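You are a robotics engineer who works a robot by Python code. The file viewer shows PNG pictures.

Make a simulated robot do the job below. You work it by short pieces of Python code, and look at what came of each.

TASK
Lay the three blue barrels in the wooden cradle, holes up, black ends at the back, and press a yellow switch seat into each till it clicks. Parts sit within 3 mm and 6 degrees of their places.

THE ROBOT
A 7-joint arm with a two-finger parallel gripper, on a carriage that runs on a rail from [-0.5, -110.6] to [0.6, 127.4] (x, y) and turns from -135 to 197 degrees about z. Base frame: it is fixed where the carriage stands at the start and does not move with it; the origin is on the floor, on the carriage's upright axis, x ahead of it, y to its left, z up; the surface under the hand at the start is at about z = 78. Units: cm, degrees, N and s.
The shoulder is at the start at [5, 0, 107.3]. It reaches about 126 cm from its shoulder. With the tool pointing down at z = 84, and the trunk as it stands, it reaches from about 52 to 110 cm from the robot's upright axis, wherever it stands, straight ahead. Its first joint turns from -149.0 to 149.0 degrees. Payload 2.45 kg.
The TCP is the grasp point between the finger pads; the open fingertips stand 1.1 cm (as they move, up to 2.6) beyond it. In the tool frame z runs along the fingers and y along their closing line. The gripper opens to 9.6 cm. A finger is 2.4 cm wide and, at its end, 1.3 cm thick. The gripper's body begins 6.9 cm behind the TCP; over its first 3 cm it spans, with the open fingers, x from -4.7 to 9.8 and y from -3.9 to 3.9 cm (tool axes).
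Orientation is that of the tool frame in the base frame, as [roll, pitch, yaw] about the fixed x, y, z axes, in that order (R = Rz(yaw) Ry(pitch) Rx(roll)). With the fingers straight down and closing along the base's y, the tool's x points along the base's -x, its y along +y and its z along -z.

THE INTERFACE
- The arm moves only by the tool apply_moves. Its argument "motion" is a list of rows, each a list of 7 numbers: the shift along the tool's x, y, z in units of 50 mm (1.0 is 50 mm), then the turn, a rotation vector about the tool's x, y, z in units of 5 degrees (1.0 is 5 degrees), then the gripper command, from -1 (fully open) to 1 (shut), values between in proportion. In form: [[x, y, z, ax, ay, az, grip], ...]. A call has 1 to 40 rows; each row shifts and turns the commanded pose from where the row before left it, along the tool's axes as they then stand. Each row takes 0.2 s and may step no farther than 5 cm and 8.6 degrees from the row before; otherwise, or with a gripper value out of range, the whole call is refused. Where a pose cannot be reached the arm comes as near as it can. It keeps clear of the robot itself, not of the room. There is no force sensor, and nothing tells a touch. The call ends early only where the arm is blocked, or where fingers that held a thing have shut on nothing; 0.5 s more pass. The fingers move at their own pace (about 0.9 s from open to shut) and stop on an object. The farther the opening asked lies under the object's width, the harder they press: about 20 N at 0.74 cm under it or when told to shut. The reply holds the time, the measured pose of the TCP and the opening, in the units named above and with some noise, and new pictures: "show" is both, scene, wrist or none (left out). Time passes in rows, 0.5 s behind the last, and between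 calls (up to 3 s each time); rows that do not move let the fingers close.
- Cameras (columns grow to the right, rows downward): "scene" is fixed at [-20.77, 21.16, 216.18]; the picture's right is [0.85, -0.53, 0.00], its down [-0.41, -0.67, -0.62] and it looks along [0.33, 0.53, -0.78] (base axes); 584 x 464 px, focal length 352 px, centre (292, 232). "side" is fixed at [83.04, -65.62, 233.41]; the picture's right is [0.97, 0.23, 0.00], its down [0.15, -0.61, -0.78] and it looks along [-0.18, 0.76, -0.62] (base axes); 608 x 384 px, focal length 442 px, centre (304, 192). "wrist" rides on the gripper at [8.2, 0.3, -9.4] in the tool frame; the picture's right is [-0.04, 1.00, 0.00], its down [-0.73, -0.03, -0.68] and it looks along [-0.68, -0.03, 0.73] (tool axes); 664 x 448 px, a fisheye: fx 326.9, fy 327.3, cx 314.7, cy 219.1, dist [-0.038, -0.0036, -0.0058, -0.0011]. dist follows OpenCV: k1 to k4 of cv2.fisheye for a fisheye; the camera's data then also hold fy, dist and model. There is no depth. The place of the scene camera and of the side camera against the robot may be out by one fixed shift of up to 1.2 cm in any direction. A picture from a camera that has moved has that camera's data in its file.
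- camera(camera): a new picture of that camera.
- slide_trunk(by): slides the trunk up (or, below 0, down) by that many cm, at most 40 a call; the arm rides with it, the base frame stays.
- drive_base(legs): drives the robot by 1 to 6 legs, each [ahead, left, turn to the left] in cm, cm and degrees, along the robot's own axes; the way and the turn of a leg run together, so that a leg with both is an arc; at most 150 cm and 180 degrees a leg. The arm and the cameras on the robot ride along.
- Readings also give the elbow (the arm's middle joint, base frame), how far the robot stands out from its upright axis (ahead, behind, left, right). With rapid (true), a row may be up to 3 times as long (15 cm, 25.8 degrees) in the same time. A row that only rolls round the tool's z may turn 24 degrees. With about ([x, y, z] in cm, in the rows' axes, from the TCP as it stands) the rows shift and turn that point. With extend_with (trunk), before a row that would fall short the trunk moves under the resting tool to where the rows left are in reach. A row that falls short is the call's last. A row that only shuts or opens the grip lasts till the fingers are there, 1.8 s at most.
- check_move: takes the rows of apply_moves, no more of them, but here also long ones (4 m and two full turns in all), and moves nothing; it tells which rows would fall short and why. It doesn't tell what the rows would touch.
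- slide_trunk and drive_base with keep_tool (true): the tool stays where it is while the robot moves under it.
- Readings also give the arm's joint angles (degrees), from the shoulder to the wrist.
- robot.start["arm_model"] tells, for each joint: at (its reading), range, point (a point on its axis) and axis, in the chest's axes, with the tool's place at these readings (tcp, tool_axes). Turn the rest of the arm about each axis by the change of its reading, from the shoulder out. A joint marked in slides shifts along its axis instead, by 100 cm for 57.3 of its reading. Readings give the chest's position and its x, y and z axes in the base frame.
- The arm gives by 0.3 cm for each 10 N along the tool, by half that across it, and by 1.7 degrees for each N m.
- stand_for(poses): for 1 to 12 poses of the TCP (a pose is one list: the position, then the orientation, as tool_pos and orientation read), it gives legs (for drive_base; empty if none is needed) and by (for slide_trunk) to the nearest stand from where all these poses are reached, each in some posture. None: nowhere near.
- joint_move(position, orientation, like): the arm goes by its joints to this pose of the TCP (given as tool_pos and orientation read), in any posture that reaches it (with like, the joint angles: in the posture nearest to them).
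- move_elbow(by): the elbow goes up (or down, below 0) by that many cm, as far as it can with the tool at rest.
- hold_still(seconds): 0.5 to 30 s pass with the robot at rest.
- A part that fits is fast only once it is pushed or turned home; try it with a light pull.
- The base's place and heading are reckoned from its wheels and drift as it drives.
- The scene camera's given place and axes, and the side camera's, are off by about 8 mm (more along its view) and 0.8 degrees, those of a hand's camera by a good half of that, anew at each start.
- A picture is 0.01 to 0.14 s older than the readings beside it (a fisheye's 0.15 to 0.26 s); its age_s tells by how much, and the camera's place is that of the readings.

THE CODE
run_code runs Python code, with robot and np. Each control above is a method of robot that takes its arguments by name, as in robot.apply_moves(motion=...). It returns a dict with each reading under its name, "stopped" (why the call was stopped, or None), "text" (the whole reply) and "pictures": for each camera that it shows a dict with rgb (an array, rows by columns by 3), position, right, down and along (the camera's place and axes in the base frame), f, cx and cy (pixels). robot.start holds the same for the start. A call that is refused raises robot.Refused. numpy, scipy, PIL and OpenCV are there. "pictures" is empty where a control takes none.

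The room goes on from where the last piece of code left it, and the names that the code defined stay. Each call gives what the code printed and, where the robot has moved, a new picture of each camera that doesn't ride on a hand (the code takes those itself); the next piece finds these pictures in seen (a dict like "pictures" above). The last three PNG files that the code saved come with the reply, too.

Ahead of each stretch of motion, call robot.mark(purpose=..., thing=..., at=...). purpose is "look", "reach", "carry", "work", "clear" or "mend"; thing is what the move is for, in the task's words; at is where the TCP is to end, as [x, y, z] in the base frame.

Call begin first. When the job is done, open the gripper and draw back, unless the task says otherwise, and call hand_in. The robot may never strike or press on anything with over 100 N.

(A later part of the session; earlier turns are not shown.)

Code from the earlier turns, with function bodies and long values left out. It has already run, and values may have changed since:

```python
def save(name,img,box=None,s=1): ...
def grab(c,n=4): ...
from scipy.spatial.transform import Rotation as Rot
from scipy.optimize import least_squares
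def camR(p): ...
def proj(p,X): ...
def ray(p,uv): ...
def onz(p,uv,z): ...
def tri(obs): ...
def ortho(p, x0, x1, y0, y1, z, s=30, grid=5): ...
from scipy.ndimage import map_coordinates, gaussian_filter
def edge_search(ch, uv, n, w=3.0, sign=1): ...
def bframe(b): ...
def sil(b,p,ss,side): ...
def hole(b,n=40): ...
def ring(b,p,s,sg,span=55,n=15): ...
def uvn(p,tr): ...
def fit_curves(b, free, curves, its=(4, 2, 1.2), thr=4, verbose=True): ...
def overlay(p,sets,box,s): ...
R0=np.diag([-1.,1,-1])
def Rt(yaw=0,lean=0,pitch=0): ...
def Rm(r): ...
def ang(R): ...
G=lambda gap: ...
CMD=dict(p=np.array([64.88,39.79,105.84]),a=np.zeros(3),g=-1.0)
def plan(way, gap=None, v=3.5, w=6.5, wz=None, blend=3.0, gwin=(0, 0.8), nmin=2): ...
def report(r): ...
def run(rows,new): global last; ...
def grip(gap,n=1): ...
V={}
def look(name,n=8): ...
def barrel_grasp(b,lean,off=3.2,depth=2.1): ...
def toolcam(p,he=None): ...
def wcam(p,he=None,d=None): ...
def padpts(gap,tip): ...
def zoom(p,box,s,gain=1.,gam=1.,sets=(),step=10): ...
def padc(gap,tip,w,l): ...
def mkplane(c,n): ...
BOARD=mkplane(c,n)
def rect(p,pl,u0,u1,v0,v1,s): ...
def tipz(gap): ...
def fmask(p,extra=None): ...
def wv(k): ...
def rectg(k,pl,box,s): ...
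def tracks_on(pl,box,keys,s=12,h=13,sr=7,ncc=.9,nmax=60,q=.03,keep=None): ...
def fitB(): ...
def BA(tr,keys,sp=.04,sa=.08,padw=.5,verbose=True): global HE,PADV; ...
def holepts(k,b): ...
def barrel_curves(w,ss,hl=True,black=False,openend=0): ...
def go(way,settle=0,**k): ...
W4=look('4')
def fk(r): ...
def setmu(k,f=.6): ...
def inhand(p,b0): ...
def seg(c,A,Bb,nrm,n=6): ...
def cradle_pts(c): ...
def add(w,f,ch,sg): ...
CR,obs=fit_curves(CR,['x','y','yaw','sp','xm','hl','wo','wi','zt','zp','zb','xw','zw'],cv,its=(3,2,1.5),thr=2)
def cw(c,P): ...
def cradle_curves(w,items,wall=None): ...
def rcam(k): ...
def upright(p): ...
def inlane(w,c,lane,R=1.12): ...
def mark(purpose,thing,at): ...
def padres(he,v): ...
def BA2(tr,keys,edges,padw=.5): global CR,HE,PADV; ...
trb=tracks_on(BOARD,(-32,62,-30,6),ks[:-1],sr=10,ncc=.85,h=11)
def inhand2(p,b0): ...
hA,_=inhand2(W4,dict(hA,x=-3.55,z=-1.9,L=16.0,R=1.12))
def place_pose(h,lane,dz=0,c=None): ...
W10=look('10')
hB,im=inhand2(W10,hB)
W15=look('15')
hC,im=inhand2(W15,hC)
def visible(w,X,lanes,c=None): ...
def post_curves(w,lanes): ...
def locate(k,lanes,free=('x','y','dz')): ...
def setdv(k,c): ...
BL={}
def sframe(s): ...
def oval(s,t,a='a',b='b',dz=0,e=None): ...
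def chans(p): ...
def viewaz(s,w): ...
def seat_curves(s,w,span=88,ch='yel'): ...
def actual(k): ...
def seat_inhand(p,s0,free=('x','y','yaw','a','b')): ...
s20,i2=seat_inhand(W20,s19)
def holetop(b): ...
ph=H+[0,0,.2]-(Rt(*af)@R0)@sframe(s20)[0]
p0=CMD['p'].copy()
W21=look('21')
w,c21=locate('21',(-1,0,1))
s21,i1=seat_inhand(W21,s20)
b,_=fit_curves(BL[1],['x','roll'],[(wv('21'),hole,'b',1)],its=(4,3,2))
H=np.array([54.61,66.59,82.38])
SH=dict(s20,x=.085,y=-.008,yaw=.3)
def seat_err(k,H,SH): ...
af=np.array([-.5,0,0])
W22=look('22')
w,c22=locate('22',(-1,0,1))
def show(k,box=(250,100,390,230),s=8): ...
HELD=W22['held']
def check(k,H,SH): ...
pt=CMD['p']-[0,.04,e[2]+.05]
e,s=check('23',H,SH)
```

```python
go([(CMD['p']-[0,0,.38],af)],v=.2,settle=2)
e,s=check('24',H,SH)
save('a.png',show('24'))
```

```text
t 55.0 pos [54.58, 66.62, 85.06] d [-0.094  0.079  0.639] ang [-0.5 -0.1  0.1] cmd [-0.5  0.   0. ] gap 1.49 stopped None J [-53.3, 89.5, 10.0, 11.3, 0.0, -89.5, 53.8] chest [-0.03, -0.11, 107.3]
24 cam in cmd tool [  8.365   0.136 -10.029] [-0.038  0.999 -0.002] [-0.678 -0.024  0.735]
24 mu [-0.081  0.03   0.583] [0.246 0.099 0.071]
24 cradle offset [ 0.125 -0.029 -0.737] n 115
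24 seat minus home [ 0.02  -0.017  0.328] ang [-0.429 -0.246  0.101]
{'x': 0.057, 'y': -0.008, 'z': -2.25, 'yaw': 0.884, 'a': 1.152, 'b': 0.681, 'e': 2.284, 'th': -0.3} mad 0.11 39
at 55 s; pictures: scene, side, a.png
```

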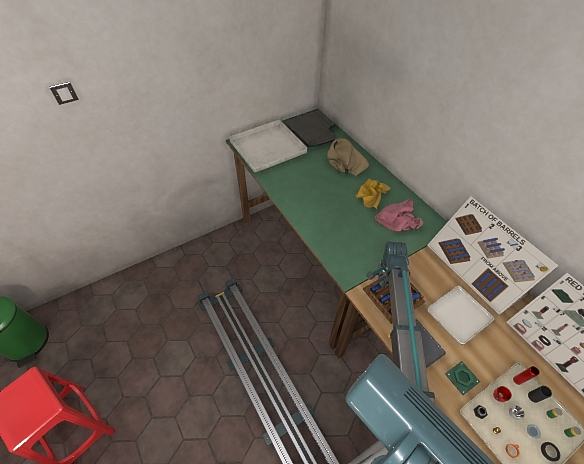

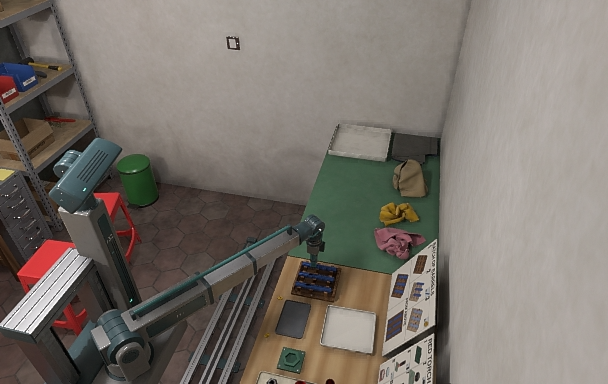

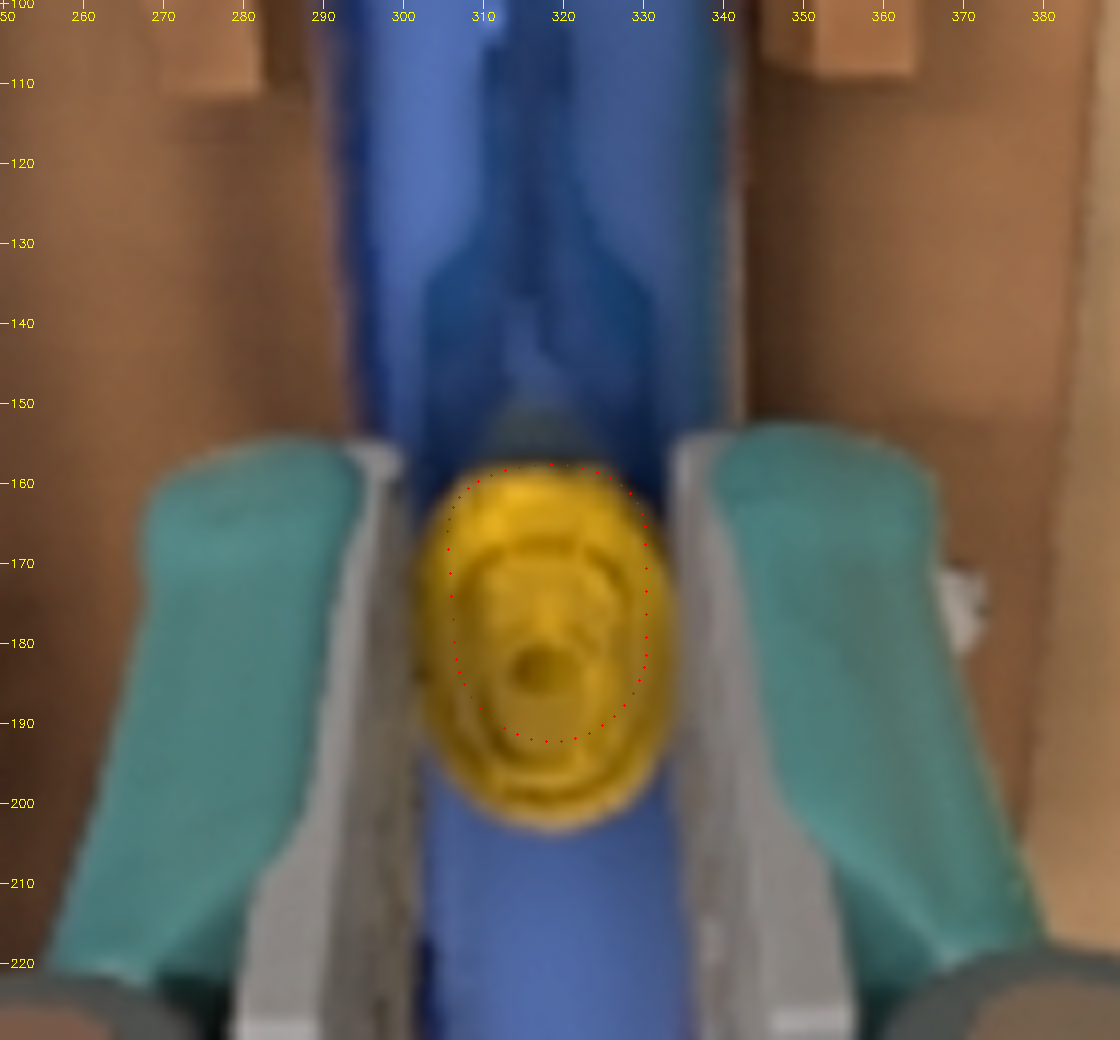

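```python
Xb=np.array([tri([(wv(k),u) for k,u in t[1].items()])[0] for t in trb]);Xb=Xb[Xb[:,1]>30]
for it in range(3):
    c=Xb.mean(0);n=np.linalg.svd(Xb-c)[2][2];n*=np.sign(n[2]);d=(Xb-c)@n;Xb=Xb[np.abs(d)<2*d.std()]
print(c,n,d.std(),len(Xb));c=BOARD[0]-n*((BOARD[0]-c)@n);BOARD2=mkplane(c,n)
def gam(im,g=1.5,e=.8): return np.clip(255*(im/255.*g)**e,0,255).astype(np.uint8)
save('a.png',gam(rect(wv('1'),BOARD2,-26,-8,-11,2,70)))
save('b.png',gam(rect(wv('2'),BOARD2,-26,-8,-11,2,70)))
S2=grab('scene',16);D2=grab('side',16)
u=proj(S2,[54.6,66.6,83]).astype(int);u2=proj(D2,[55.6,68.6,83]).astype(int)
save('c.png',np.hstack([zoom(S2,(u[0]-20,u[1]-20,u[0]+20,u[1]+20),15,1.4),zoom(D2,(u2[0]-20,u2[1]-20,u2[0]+20,u2[1]+20),15,1.4)]))
```

```text
[91.727 59.335 82.471] [-0.858  0.001  0.514] 0.12928705504150576 18
at 55 s; pictures: a.png, b.png, c.png
```

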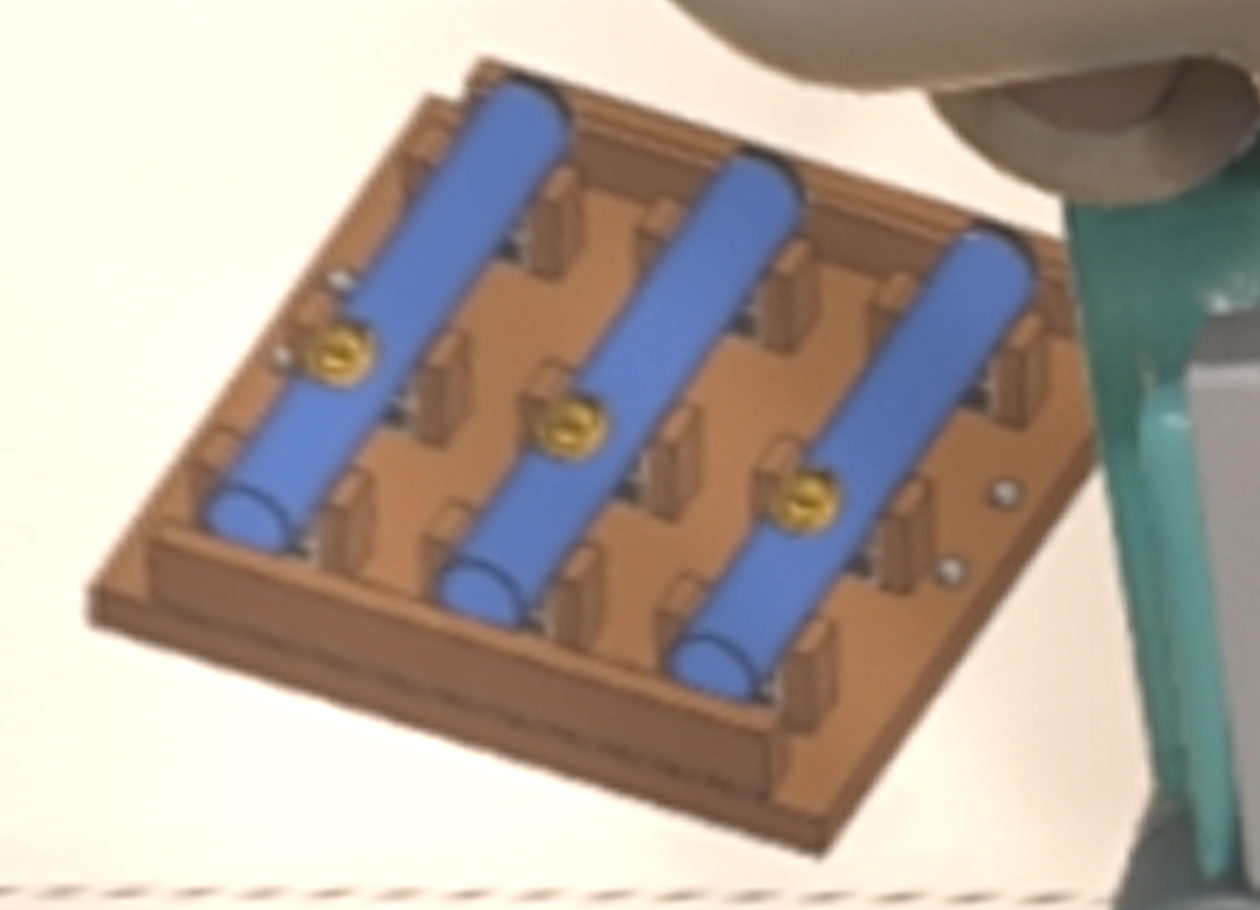

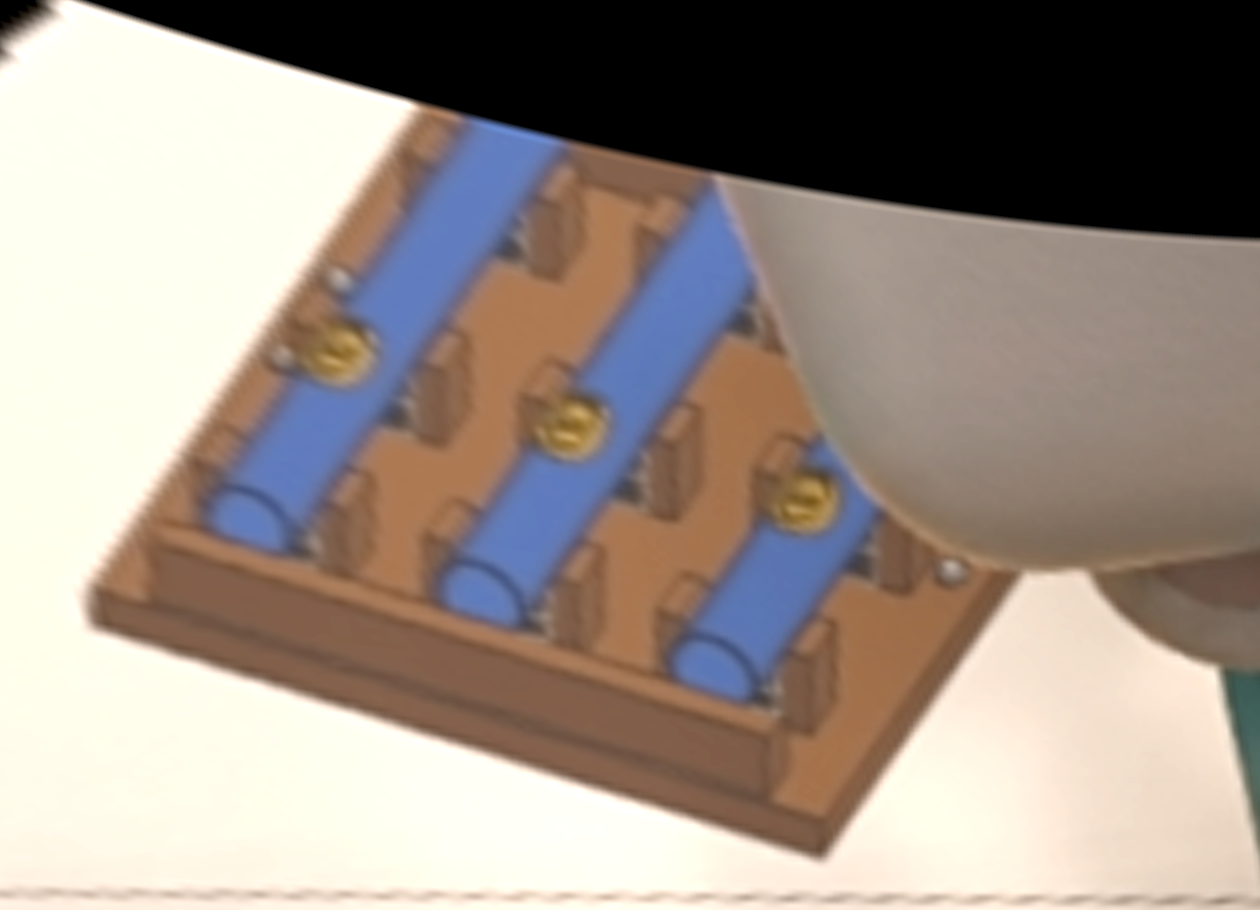

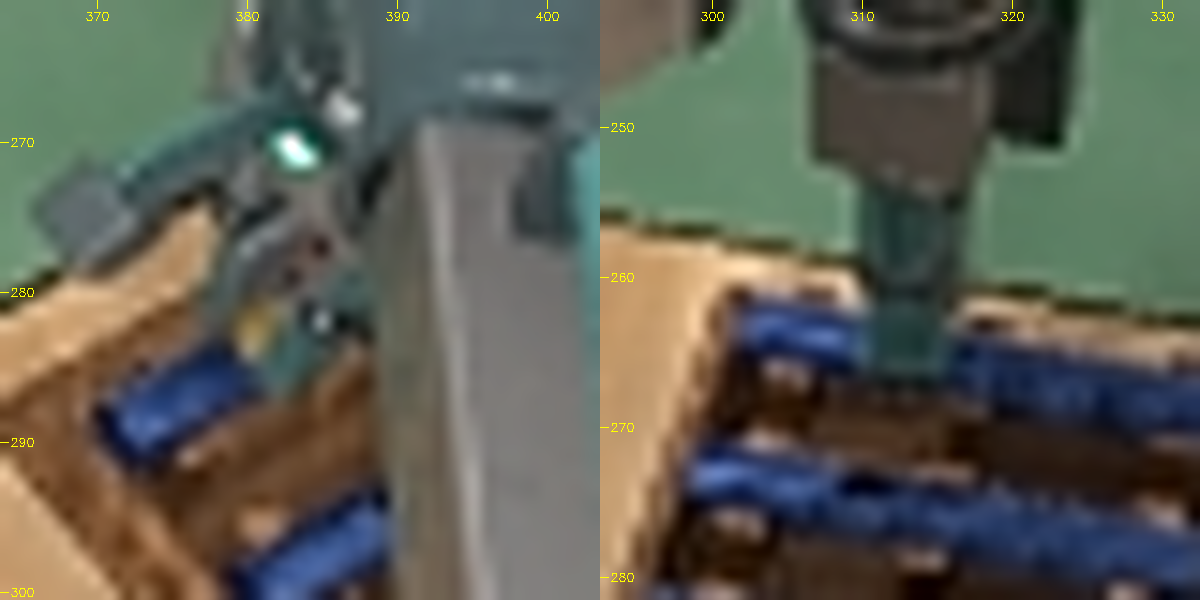

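```python
mark('work','press the yellow switch seat into the left barrel',CMD['p']-[0,0,.42])
go([(CMD['p']-[0,0,.42],af)],v=.2,settle=2)
e,s=check('25',H,SH)
save('a.png',show('25'))
```

```text
t 56.3 pos [54.59, 66.51, 84.7] d [-0.084 -0.031  0.699] ang [-0.5 -0.1 -0. ] cmd [-0.5  0.   0. ] gap 1.43 stopped None J [-53.3, 89.2, 10.0, 11.3, 0.0, -89.2, 53.8] chest [-0.02, -0.12, 107.3]
25 cam in cmd tool [  8.236   0.207 -10.139] [-0.04   0.999 -0.   ] [-0.679 -0.027  0.734]
25 mu [-0.03   0.016  0.639] [ 0.132  0.005 -0.054]
25 cradle offset [ 0.094 -0.035 -0.663] n 118
25 seat minus home [ 0.055 -0.017 -0.166] ang [-0.554 -0.132  0.006]
{'x': 0.418, 'y': -0.015, 'z': -2.25, 'yaw': 0.625, 'a': 1.196, 'b': 0.721, 'e': 2.284, 'th': -0.3} mad 0.11 39
at 56 s; pictures: scene, side, a.png
```

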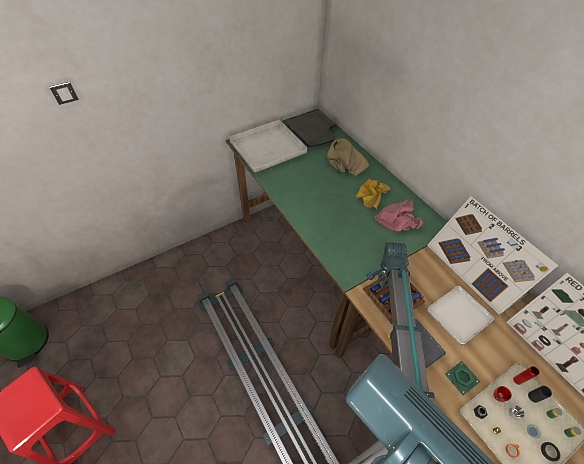

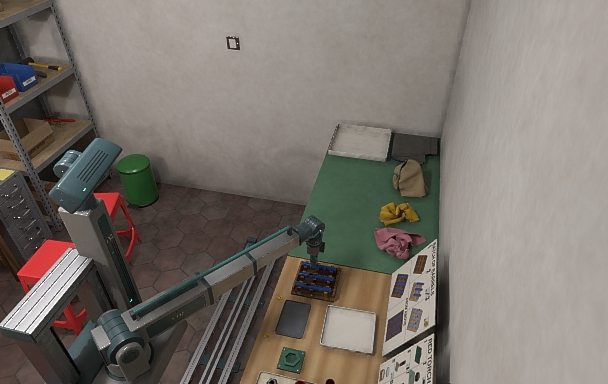

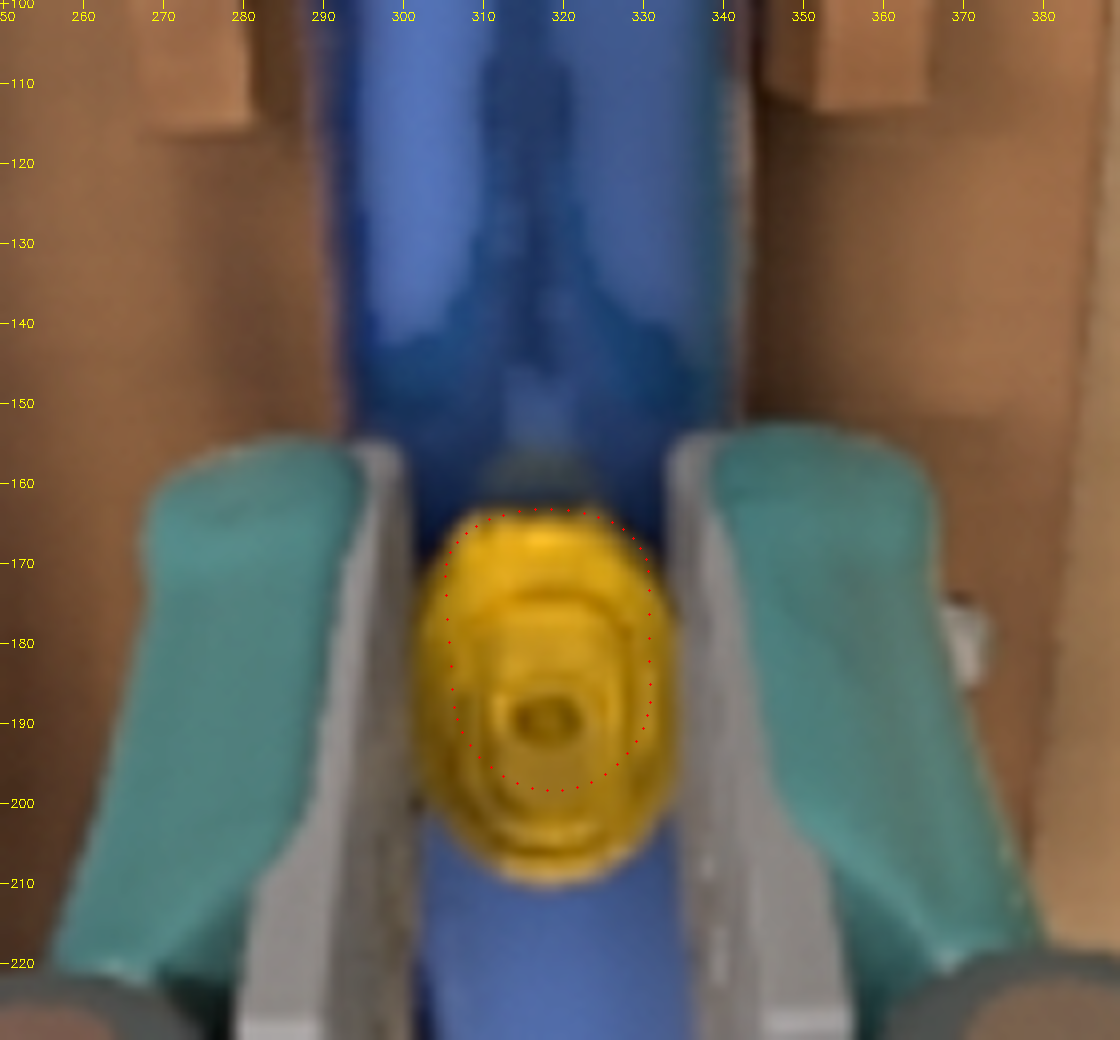

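```python
W25=V['25'];W25['rgb']=grab('wrist',32)['rgb']
save('a.png',np.vstack([np.hstack([zoom(V[k],(296,y,340,y+32),15,1.9,.7) for k,y in r]) for r in ((('19',146),('22',146)),(('24',146),('25',152)))]))
save('b.png',np.hstack([zoom(V['21'],(32,8,68,46),16,1.3,.8),zoom(V['25'],(0,20,36,58),16,1.3,.8)]))
save('c.png',W25['rgb'],None,2)
```

```text
at 56 s; pictures: a.png, b.png, c.png
```

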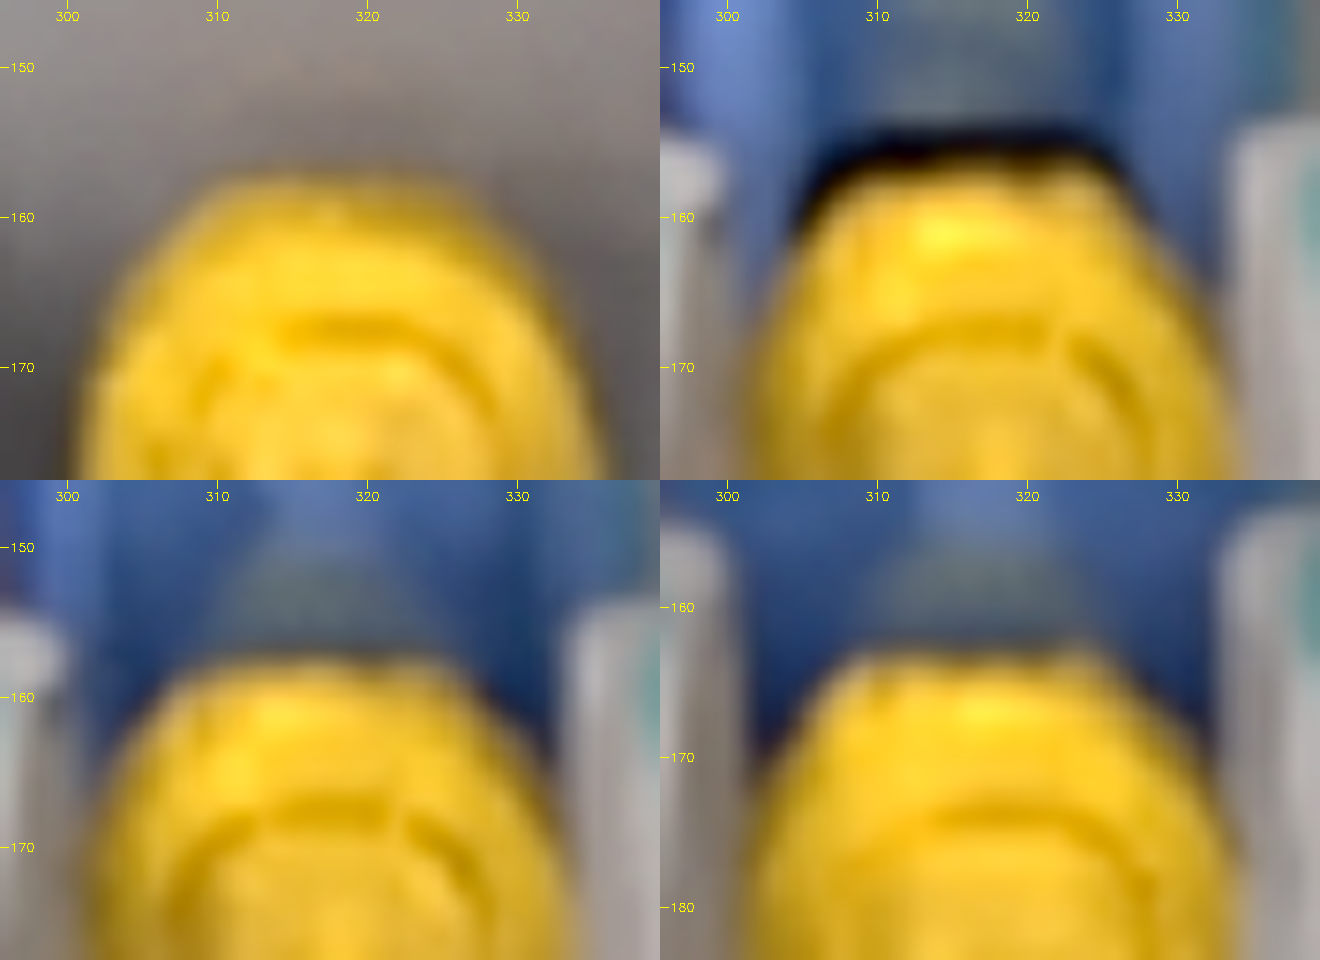

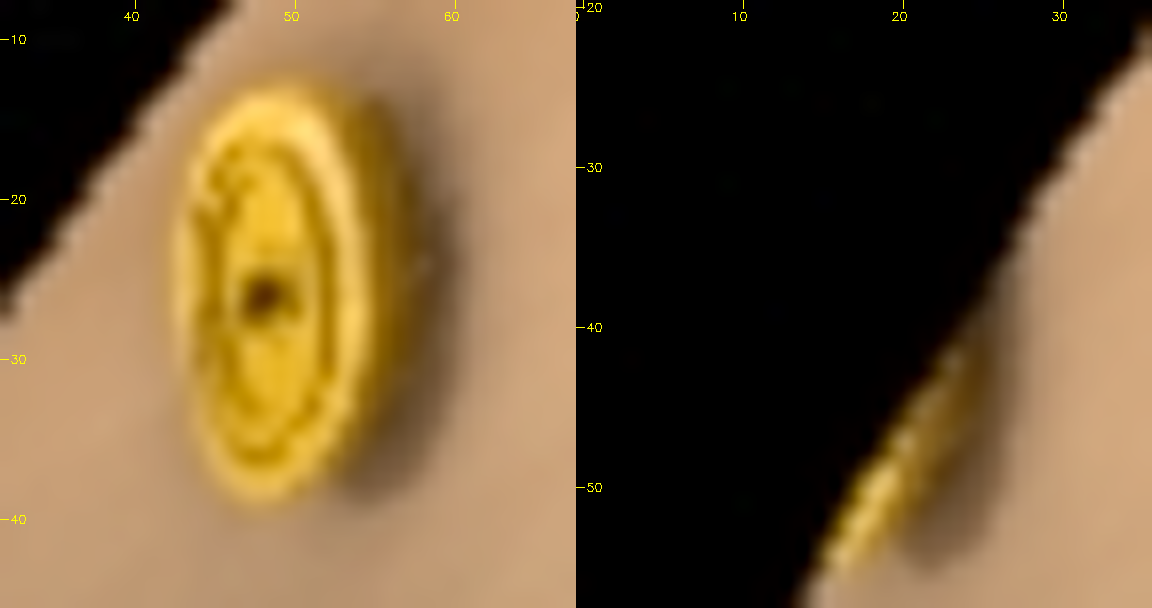

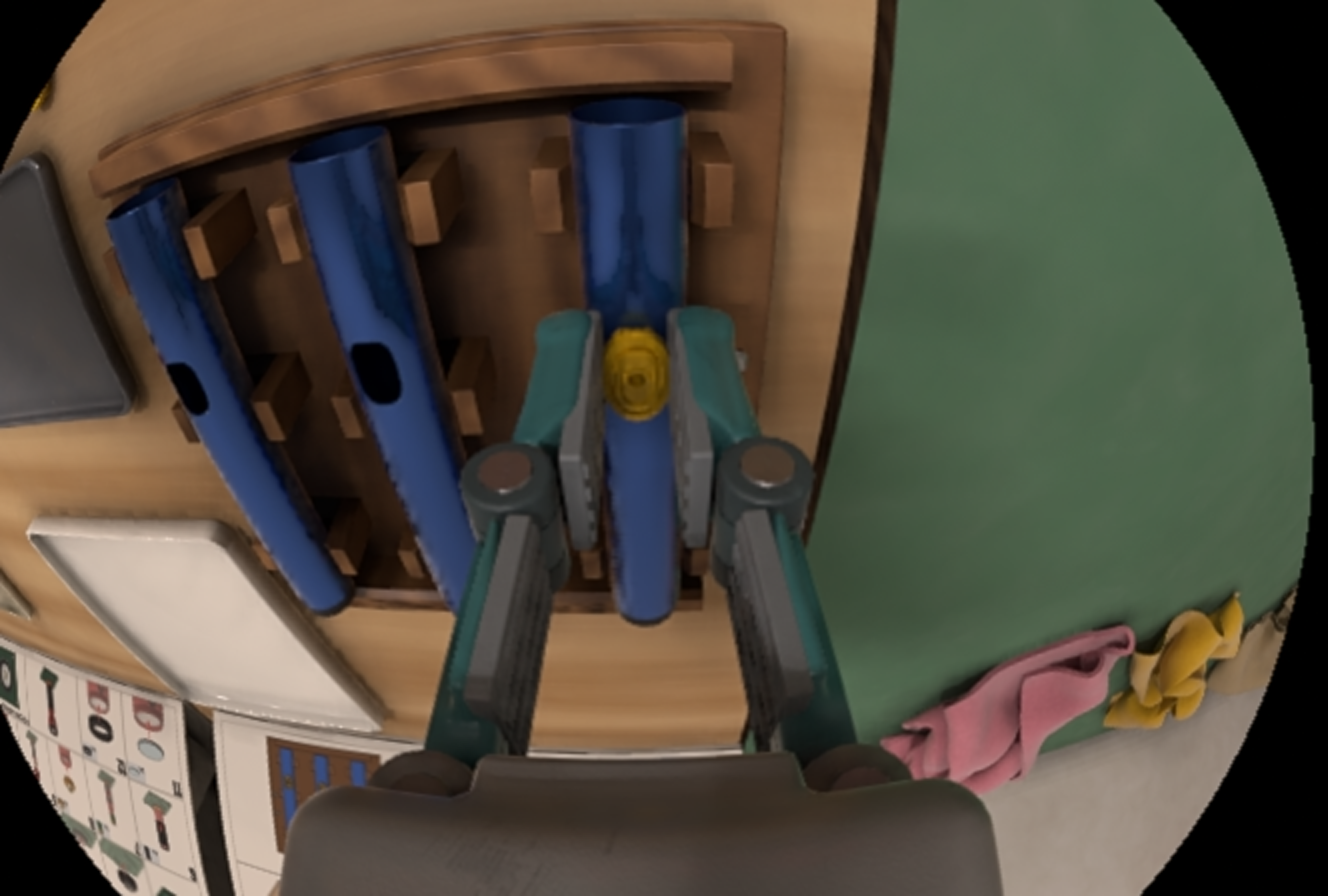

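```python
OB=[('15',(-1,1),(51.7,122.8)),('18',(-1,1),(325.0,139.3)),('18',(-1,-1),(310.3,139.6)),('8',(1,1),(281,297.0)),('8',(1,-1),(289.7,297.0)),('9',(1,1),(276.5,341.2)),('9',(1,-1),(286.7,341.3))]
DOT={'8':(284.7,308.0),'9':(281.2,352.5),'15':(44.3,145.0),'18':(317.8,163.0)}
def res(v):
    s,wd,h,yaw,hd=v;R=Rot.from_euler('z',yaw,degrees=True).as_matrix();c=np.array([55.59,42.08,79.05]);r=[]
    for k,(sx,sy),u in OB:
        w=wv(k);r+=list((proj(w,c+R@[sx*s,sy*wd,-h])-proj(w,c+[0,0,hd]))-(np.array(u)-DOT[k]))
    return np.r_[r,hd*100,(yaw+13.2)/2]
o=least_squares(res,[.85,.35,.65,-13,0]);print(o.x,o.fun)
# hole outline as a superellipse, from the close in-hand pictures
def hole2(b,n=60):
    c,R=bframe(b);t=(np.arange(n)+.5)*2*np.pi/n
    def f(t,k=1):
        r=k/(np.abs(np.cos(t))**b['e']+np.abs(np.sin(t))**b['e'])**(1/b['e']);u=b['hl']*r*np.cos(t);v=b['hw']*r*np.sin(t)
        return c+np.stack([b['hx']+u,v,np.sqrt(b['R']**2-v*v)],-1)@R.T
    return f(t),f(t,1.03),f(t+.02)
for p,h in((W4,hA),(W10,hB),(W15,hC)):
    q=upright(p);fit_curves(dict(h,e=3),['x','roll','hl','hw','e'],[(q,hole2,'b',1)],its=(3,2,1.5))
print('table z from cradle foot',[onz(wv('8'),np.array(u),z) for u,z in(((148.5,227),79.25),((152,216),78.25),((152,216),78.05))])
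```

```text
[  0.858   0.369   0.683 -13.036   0.   ] [-0.078 -0.412 -0.005  0.389 -1.071  0.568  0.831 -0.591  0.213 -0.043  1.385 -0.269 -0.031  0.038  0.004  0.082]
{'z': -1.844, 'R': 1.12, 'L': 16.0, 'hx': -2.8, 'hl': 0.907, 'hw': 0.548, 'pitch': 0.0, 'x': -3.573, 'y': 0.0, 'yaw': 0.0, 'roll': 12.818, 'e': 3.184} mad 0.12 60
{'z': -2.105, 'R': 1.12, 'L': 16.0, 'hx': -2.8, 'hl': 0.899, 'hw': 0.549, 'pitch': 0.0, 'x': -2.355, 'y': 0.0, 'yaw': 0.0, 'roll': -10.452, 'e': 3.282} mad 0.1 60
{'z': -2.017, 'R': 1.12, 'L': 16.0, 'hx': -2.8, 'hl': 0.901, 'hw': 0.547, 'pitch': 0.0, 'x': -2.378, 'y': 0.0, 'yaw': 0.0, 'roll': 20.482, 'e': 3.342} mad 0.1 60
table z from cradle foot [array([66.757, 50.979, 79.25 ]), array([66.888, 50.948, 78.25 ]), array([66.72, 51.07, 78.05])]
at 56 s; pictures: none, as the robot has not moved
```

```python
cols=np.arange(305,330,2.)
for k in('20','21','22','23','24','25'):
    im=(V[k]['rgb']/255.)**2.2;ch=im[...,0]
    out=[]
    for c in cols:
        r0=150 if k!='25' else 156
        rr=np.arange(r0,r0+18,.05);v=map_coordinates(ch,[rr,rr*0+c],order=3);g=np.gradient(v)
        i=np.argmax(g>.45*g.max());
        while g[i+1]>g[i]: i+=1
        out.append(rr[i])
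    rr=np.arange(196,216,.05);v=map_coordinates(ch,[rr,rr*0+318],order=3)
    print(k,np.round(out,1),'far',rr[np.argmin(np.gradient(v))])
for k in('22','23','24','25'):
    u=proj(wv(k),hole2(dict(BL[1],hl=.9,hw=.548,e=3.25,x=57.414),200)[0]);u=u[u[:,1]<u[:,1].mean()];u=u[np.argsort(u[:,0])];print('hole',k,np.round(np.interp(cols,u[:,0],u[:,1]),1))
ch=((V['22']['rgb']/255.)**2.2)[...,2];rr=np.arange(150,160,.05)
print('seen 22',np.round([rr[np.argmin(np.gradient(map_coordinates(ch,[rr,rr*0+c],order=3)))] for c in cols],1))
# has the barrel itself shifted?
for k in('21','22','23','24','25'):
    w=wv(k);r=[]
    for l in(1,0):
        b,_=fit_curves(dict(BL[l],z=81.3),['x'],[(w,lambda b:ring(b,w,-b['L']/2,-1),'b',-1)],its=(4,2),verbose=False);r.append(b['x'])
    print(k,np.round(r,3))
```

```text
20 [167.2 160.6 163.6 157.8 158.  160.1 160.  159.8 159.8 158.3 160.7 161.3 166.4] far 202.75000000000153
21 [161.  160.6 158.7 157.9 157.9 158.  157.8 157.9 157.8 157.7 158.2 160.7 162.4] far 197.8000000000004
22 [162.5 160.6 159.3 158.6 158.8 158.7 158.3 159.  158.6 157.7 158.2 160.9 166.4] far 202.70000000000152
23 [162.5 161.  159.4 159.  159.5 159.6 158.6 159.8 159.7 158.5 160.6 160.8 166.4] far 202.70000000000152
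24 [162.7 160.7 159.5 159.3 159.5 159.7 158.6 159.6 159.7 158.6 160.6 161.  166.4] far 197.85000000000042
25 [169.4 165.9 164.8 166.2 164.7 165.3 165.4 165.8 166.1 163.9 166.4 166.6 171.1] far 209.6500000000031
hole 22 [157.9 154.9 153.8 153.5 153.3 153.3 153.3 153.2 153.2 153.5 154.4 156.7 168.5]
hole 23 [167.6 160.4 158.6 157.8 157.6 157.5 157.5 157.4 157.3 157.4 157.8 158.8 161.4]
hole 24 [167.9 160.8 158.9 158.2 157.9 157.8 157.8 157.7 157.7 157.7 158.1 159.  161.6]
hole 25 [173.6 166.  164.3 163.7 163.5 163.4 163.4 163.3 163.2 163.3 163.6 164.4 166.5]
seen 22 [155.7 154.6 153.6 153.5 153.5 153.5 153.5 153.4 153.4 153.5 154.3 156.3 159.4]
21 [57.339 57.258]
22 [57.338 57.255]
23 [57.348 57.259]
24 [57.34  57.263]
25 [57.355 57.263]
at 56 s; pictures: none, as the robot has not moved
```

```python
p_press=CMD['p'].copy()
pt=CMD['p']+[0,0,.68+.4]
mark('work','light pull on the yellow switch seat in the left barrel',pt)
go([(pt,af)],v=.4,settle=2)
e,s=check('26',H,SH)
def barrel_lift(k,lanes=(1,0,-1)):
    w=wv(k);r=[]
    for l in lanes:
        b,_=fit_curves(dict(BL[l],z=81.3,x=XE[l]),['z'],[(w,lambda b:ring(b,w,-b['L']/2,-1),'b',-1)],its=(4,2),verbose=False);r.append(b['z']-81.3)
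    print(k,'open end lift',np.round(r,3))
XE={1:57.35,0:57.26}
barrel_lift('26',(1,0))
save('a.png',show('26'));save('b.png',np.hstack([zoom(V[k],(250,30,390,330),4,1.5,step=50) for k in('25','26')]))
```

```text
t 57.8 pos [54.59, 66.45, 85.1] d [-0.084 -0.091  0.019] ang [-0.6  0.3  0. ] cmd [-0.5  0.   0. ] gap 1.43 stopped None J [-53.3, 89.6, 10.0, 11.2, -0.1, -89.7, 53.9] chest [-0.03, -0.06, 107.29]
26 cam in cmd tool [ 8.176  0.228 -9.519] [-0.041  0.999  0.003] [-0.679 -0.03   0.734]
26 mu [-0.041 -0.087  0.037] [-0.033  0.045 -0.099]
26 cradle offset [0.059 0.077 0.027] n 120
26 seat minus home [ 0.087 -0.137  0.224] ang [-0.599  0.034  0.045]
{'x': 0.434, 'y': -0.016, 'z': -2.25, 'yaw': 0.62, 'a': 1.179, 'b': 0.723, 'e': 2.284, 'th': -0.3} mad 0.17 39
26 open end lift [-0.011  0.004]
at 58 s; pictures: scene, side, a.png, b.png
```

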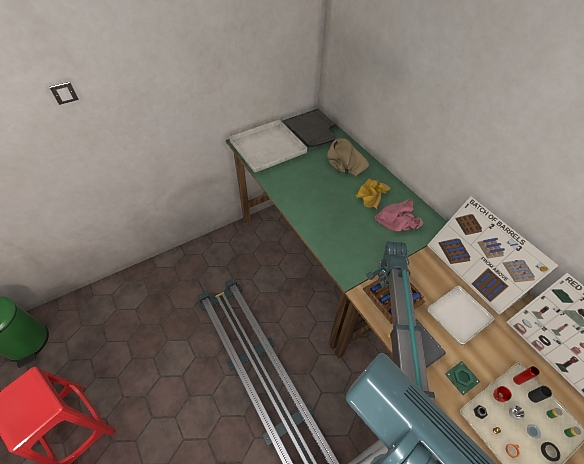

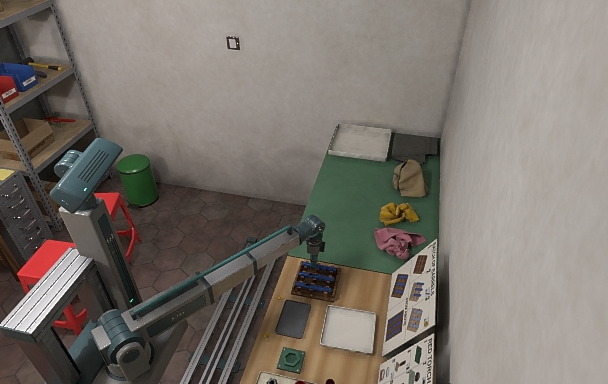

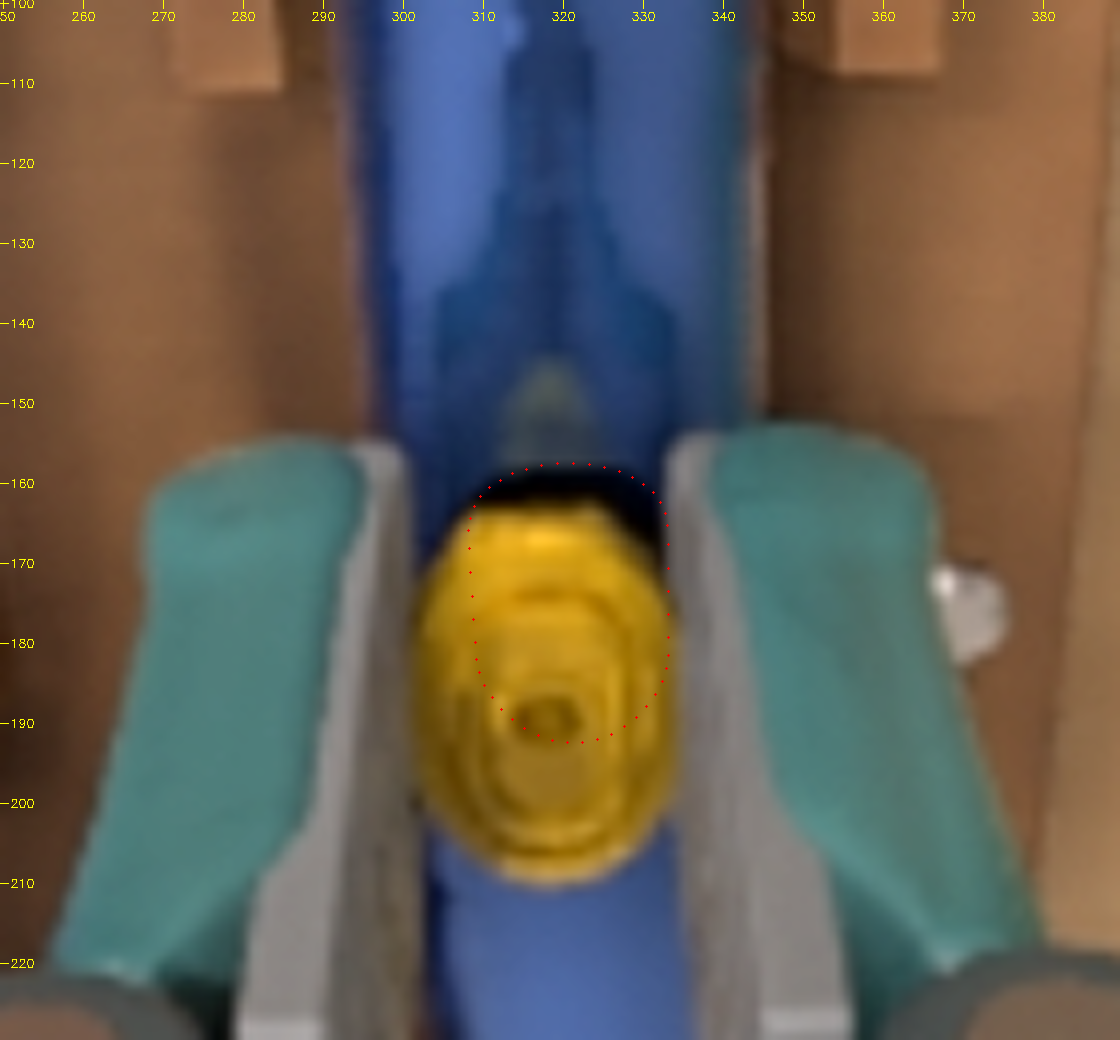

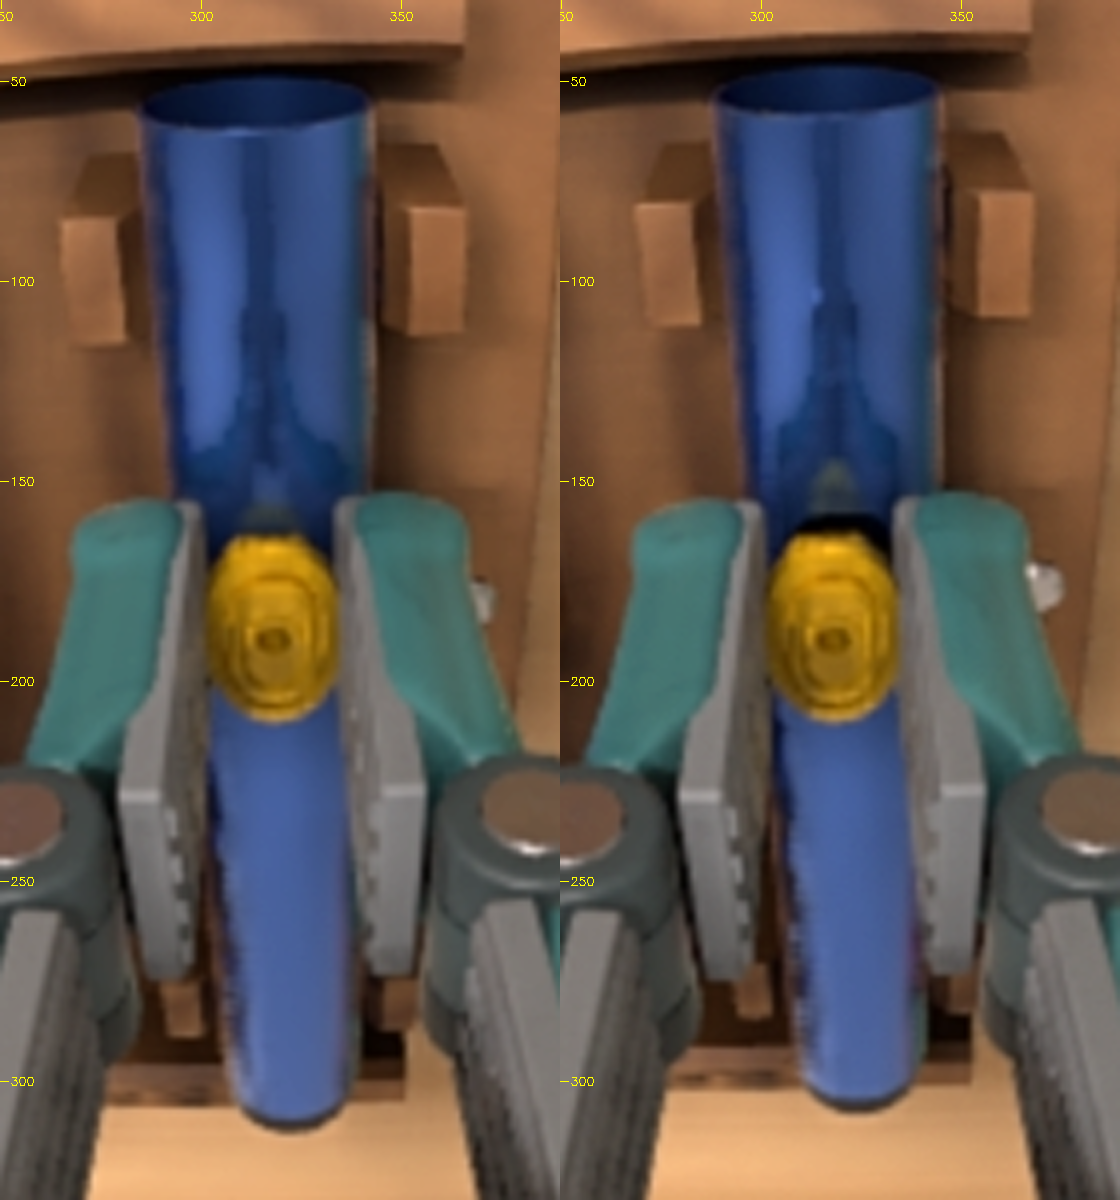

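```python
SH2=dict(SH,z=-1.756,x=.05,y=-.016)
af=np.array([-1.0,0,0])
mark('mend','set the yellow switch seat back in the left barrel\'s hole',CMD['p']+[-.03,.15,-.4])
go([(CMD['p']+[-.03,.15,-.1],af)],v=.3,settle=2)
e,s=check('27',H,SH2)
save('a.png',show('27'))
```

```text
t 58.9 pos [54.52, 66.67, 84.97] d [-0.124 -0.021 -0.011] ang [-1.1  0.1  0. ] cmd [-1.  0.  0.] gap 1.43 stopped None J [-53.4, 89.5, 10.0, 11.2, -0.1, -89.6, 54.5] chest [-0.03, -0.06, 107.29]
27 cam in cmd tool [ 8.289  0.244 -9.399] [-0.041  0.999  0.002] [-0.679 -0.03   0.734]
27 mu [-0.121 -0.068 -0.028] [-0.012  0.035 -0.101]
27 cradle offset [0.126 0.079 0.017] n 121
27 seat minus home [-0.043  0.005  0.628] ang [-1.101  0.012  0.034]
{'x': 0.036, 'y': -0.01, 'z': -1.756, 'yaw': 0.846, 'a': 1.153, 'b': 0.685, 'e': 2.284, 'th': -0.3} mad 0.14 39
at 59 s; pictures: scene, side, a.png
```

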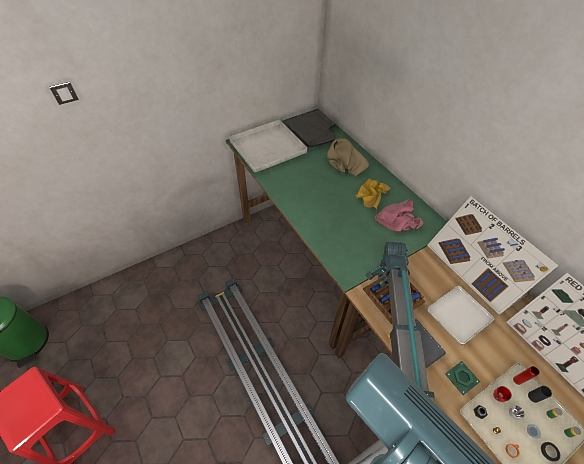

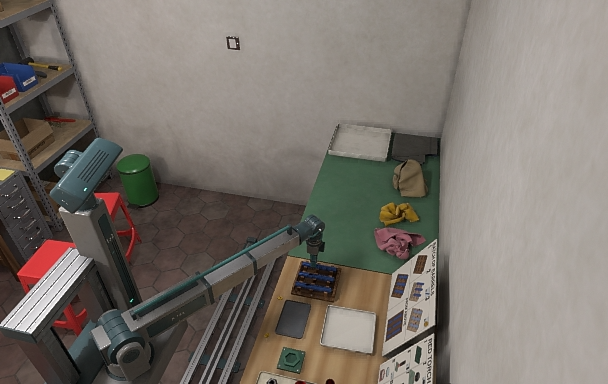

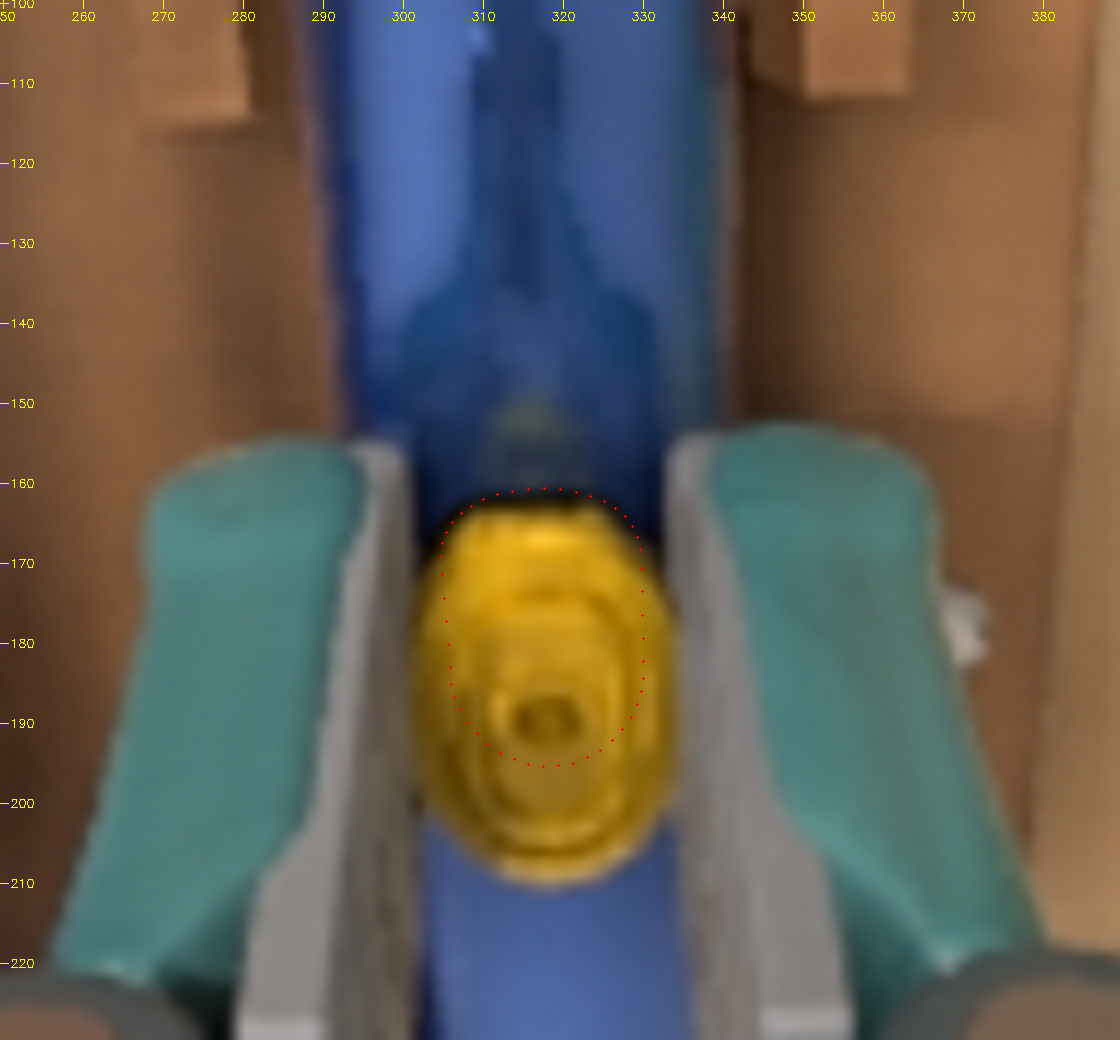

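```python
go([(CMD['p']+[.085,0,-.34],af)],v=.25,settle=2)
e,s=check('28',H,SH2);barrel_lift('28',(1,0))
save('a.png',show('28'))
```

```text
t 60.2 pos [54.59, 66.67, 84.76] d [-0.139 -0.021  0.119] ang [-1.1  0.1  0. ] cmd [-1.  0.  0.] gap 1.43 stopped None J [-53.3, 89.3, 10.0, 11.3, -0.1, -89.5, 54.4] chest [-0.05, -0.07, 107.29]
28 cam in cmd tool [ 8.314  0.244 -9.459] [-0.042  0.999  0.003] [-0.678 -0.031  0.734]
28 mu [-0.098 -0.061  0.051] [-0.081  0.085 -0.16 ]
28 cradle offset [ 0.109  0.059 -0.066] n 119
28 seat minus home [0.057 0.022 0.371] ang [-1.161  0.083  0.084]
{'x': 0.035, 'y': -0.004, 'z': -1.756, 'yaw': 0.061, 'a': 1.154, 'b': 0.687, 'e': 2.284, 'th': -0.3} mad 0.1 39
28 open end lift [0.036 0.007]
at 60 s; pictures: scene, side, a.png
```

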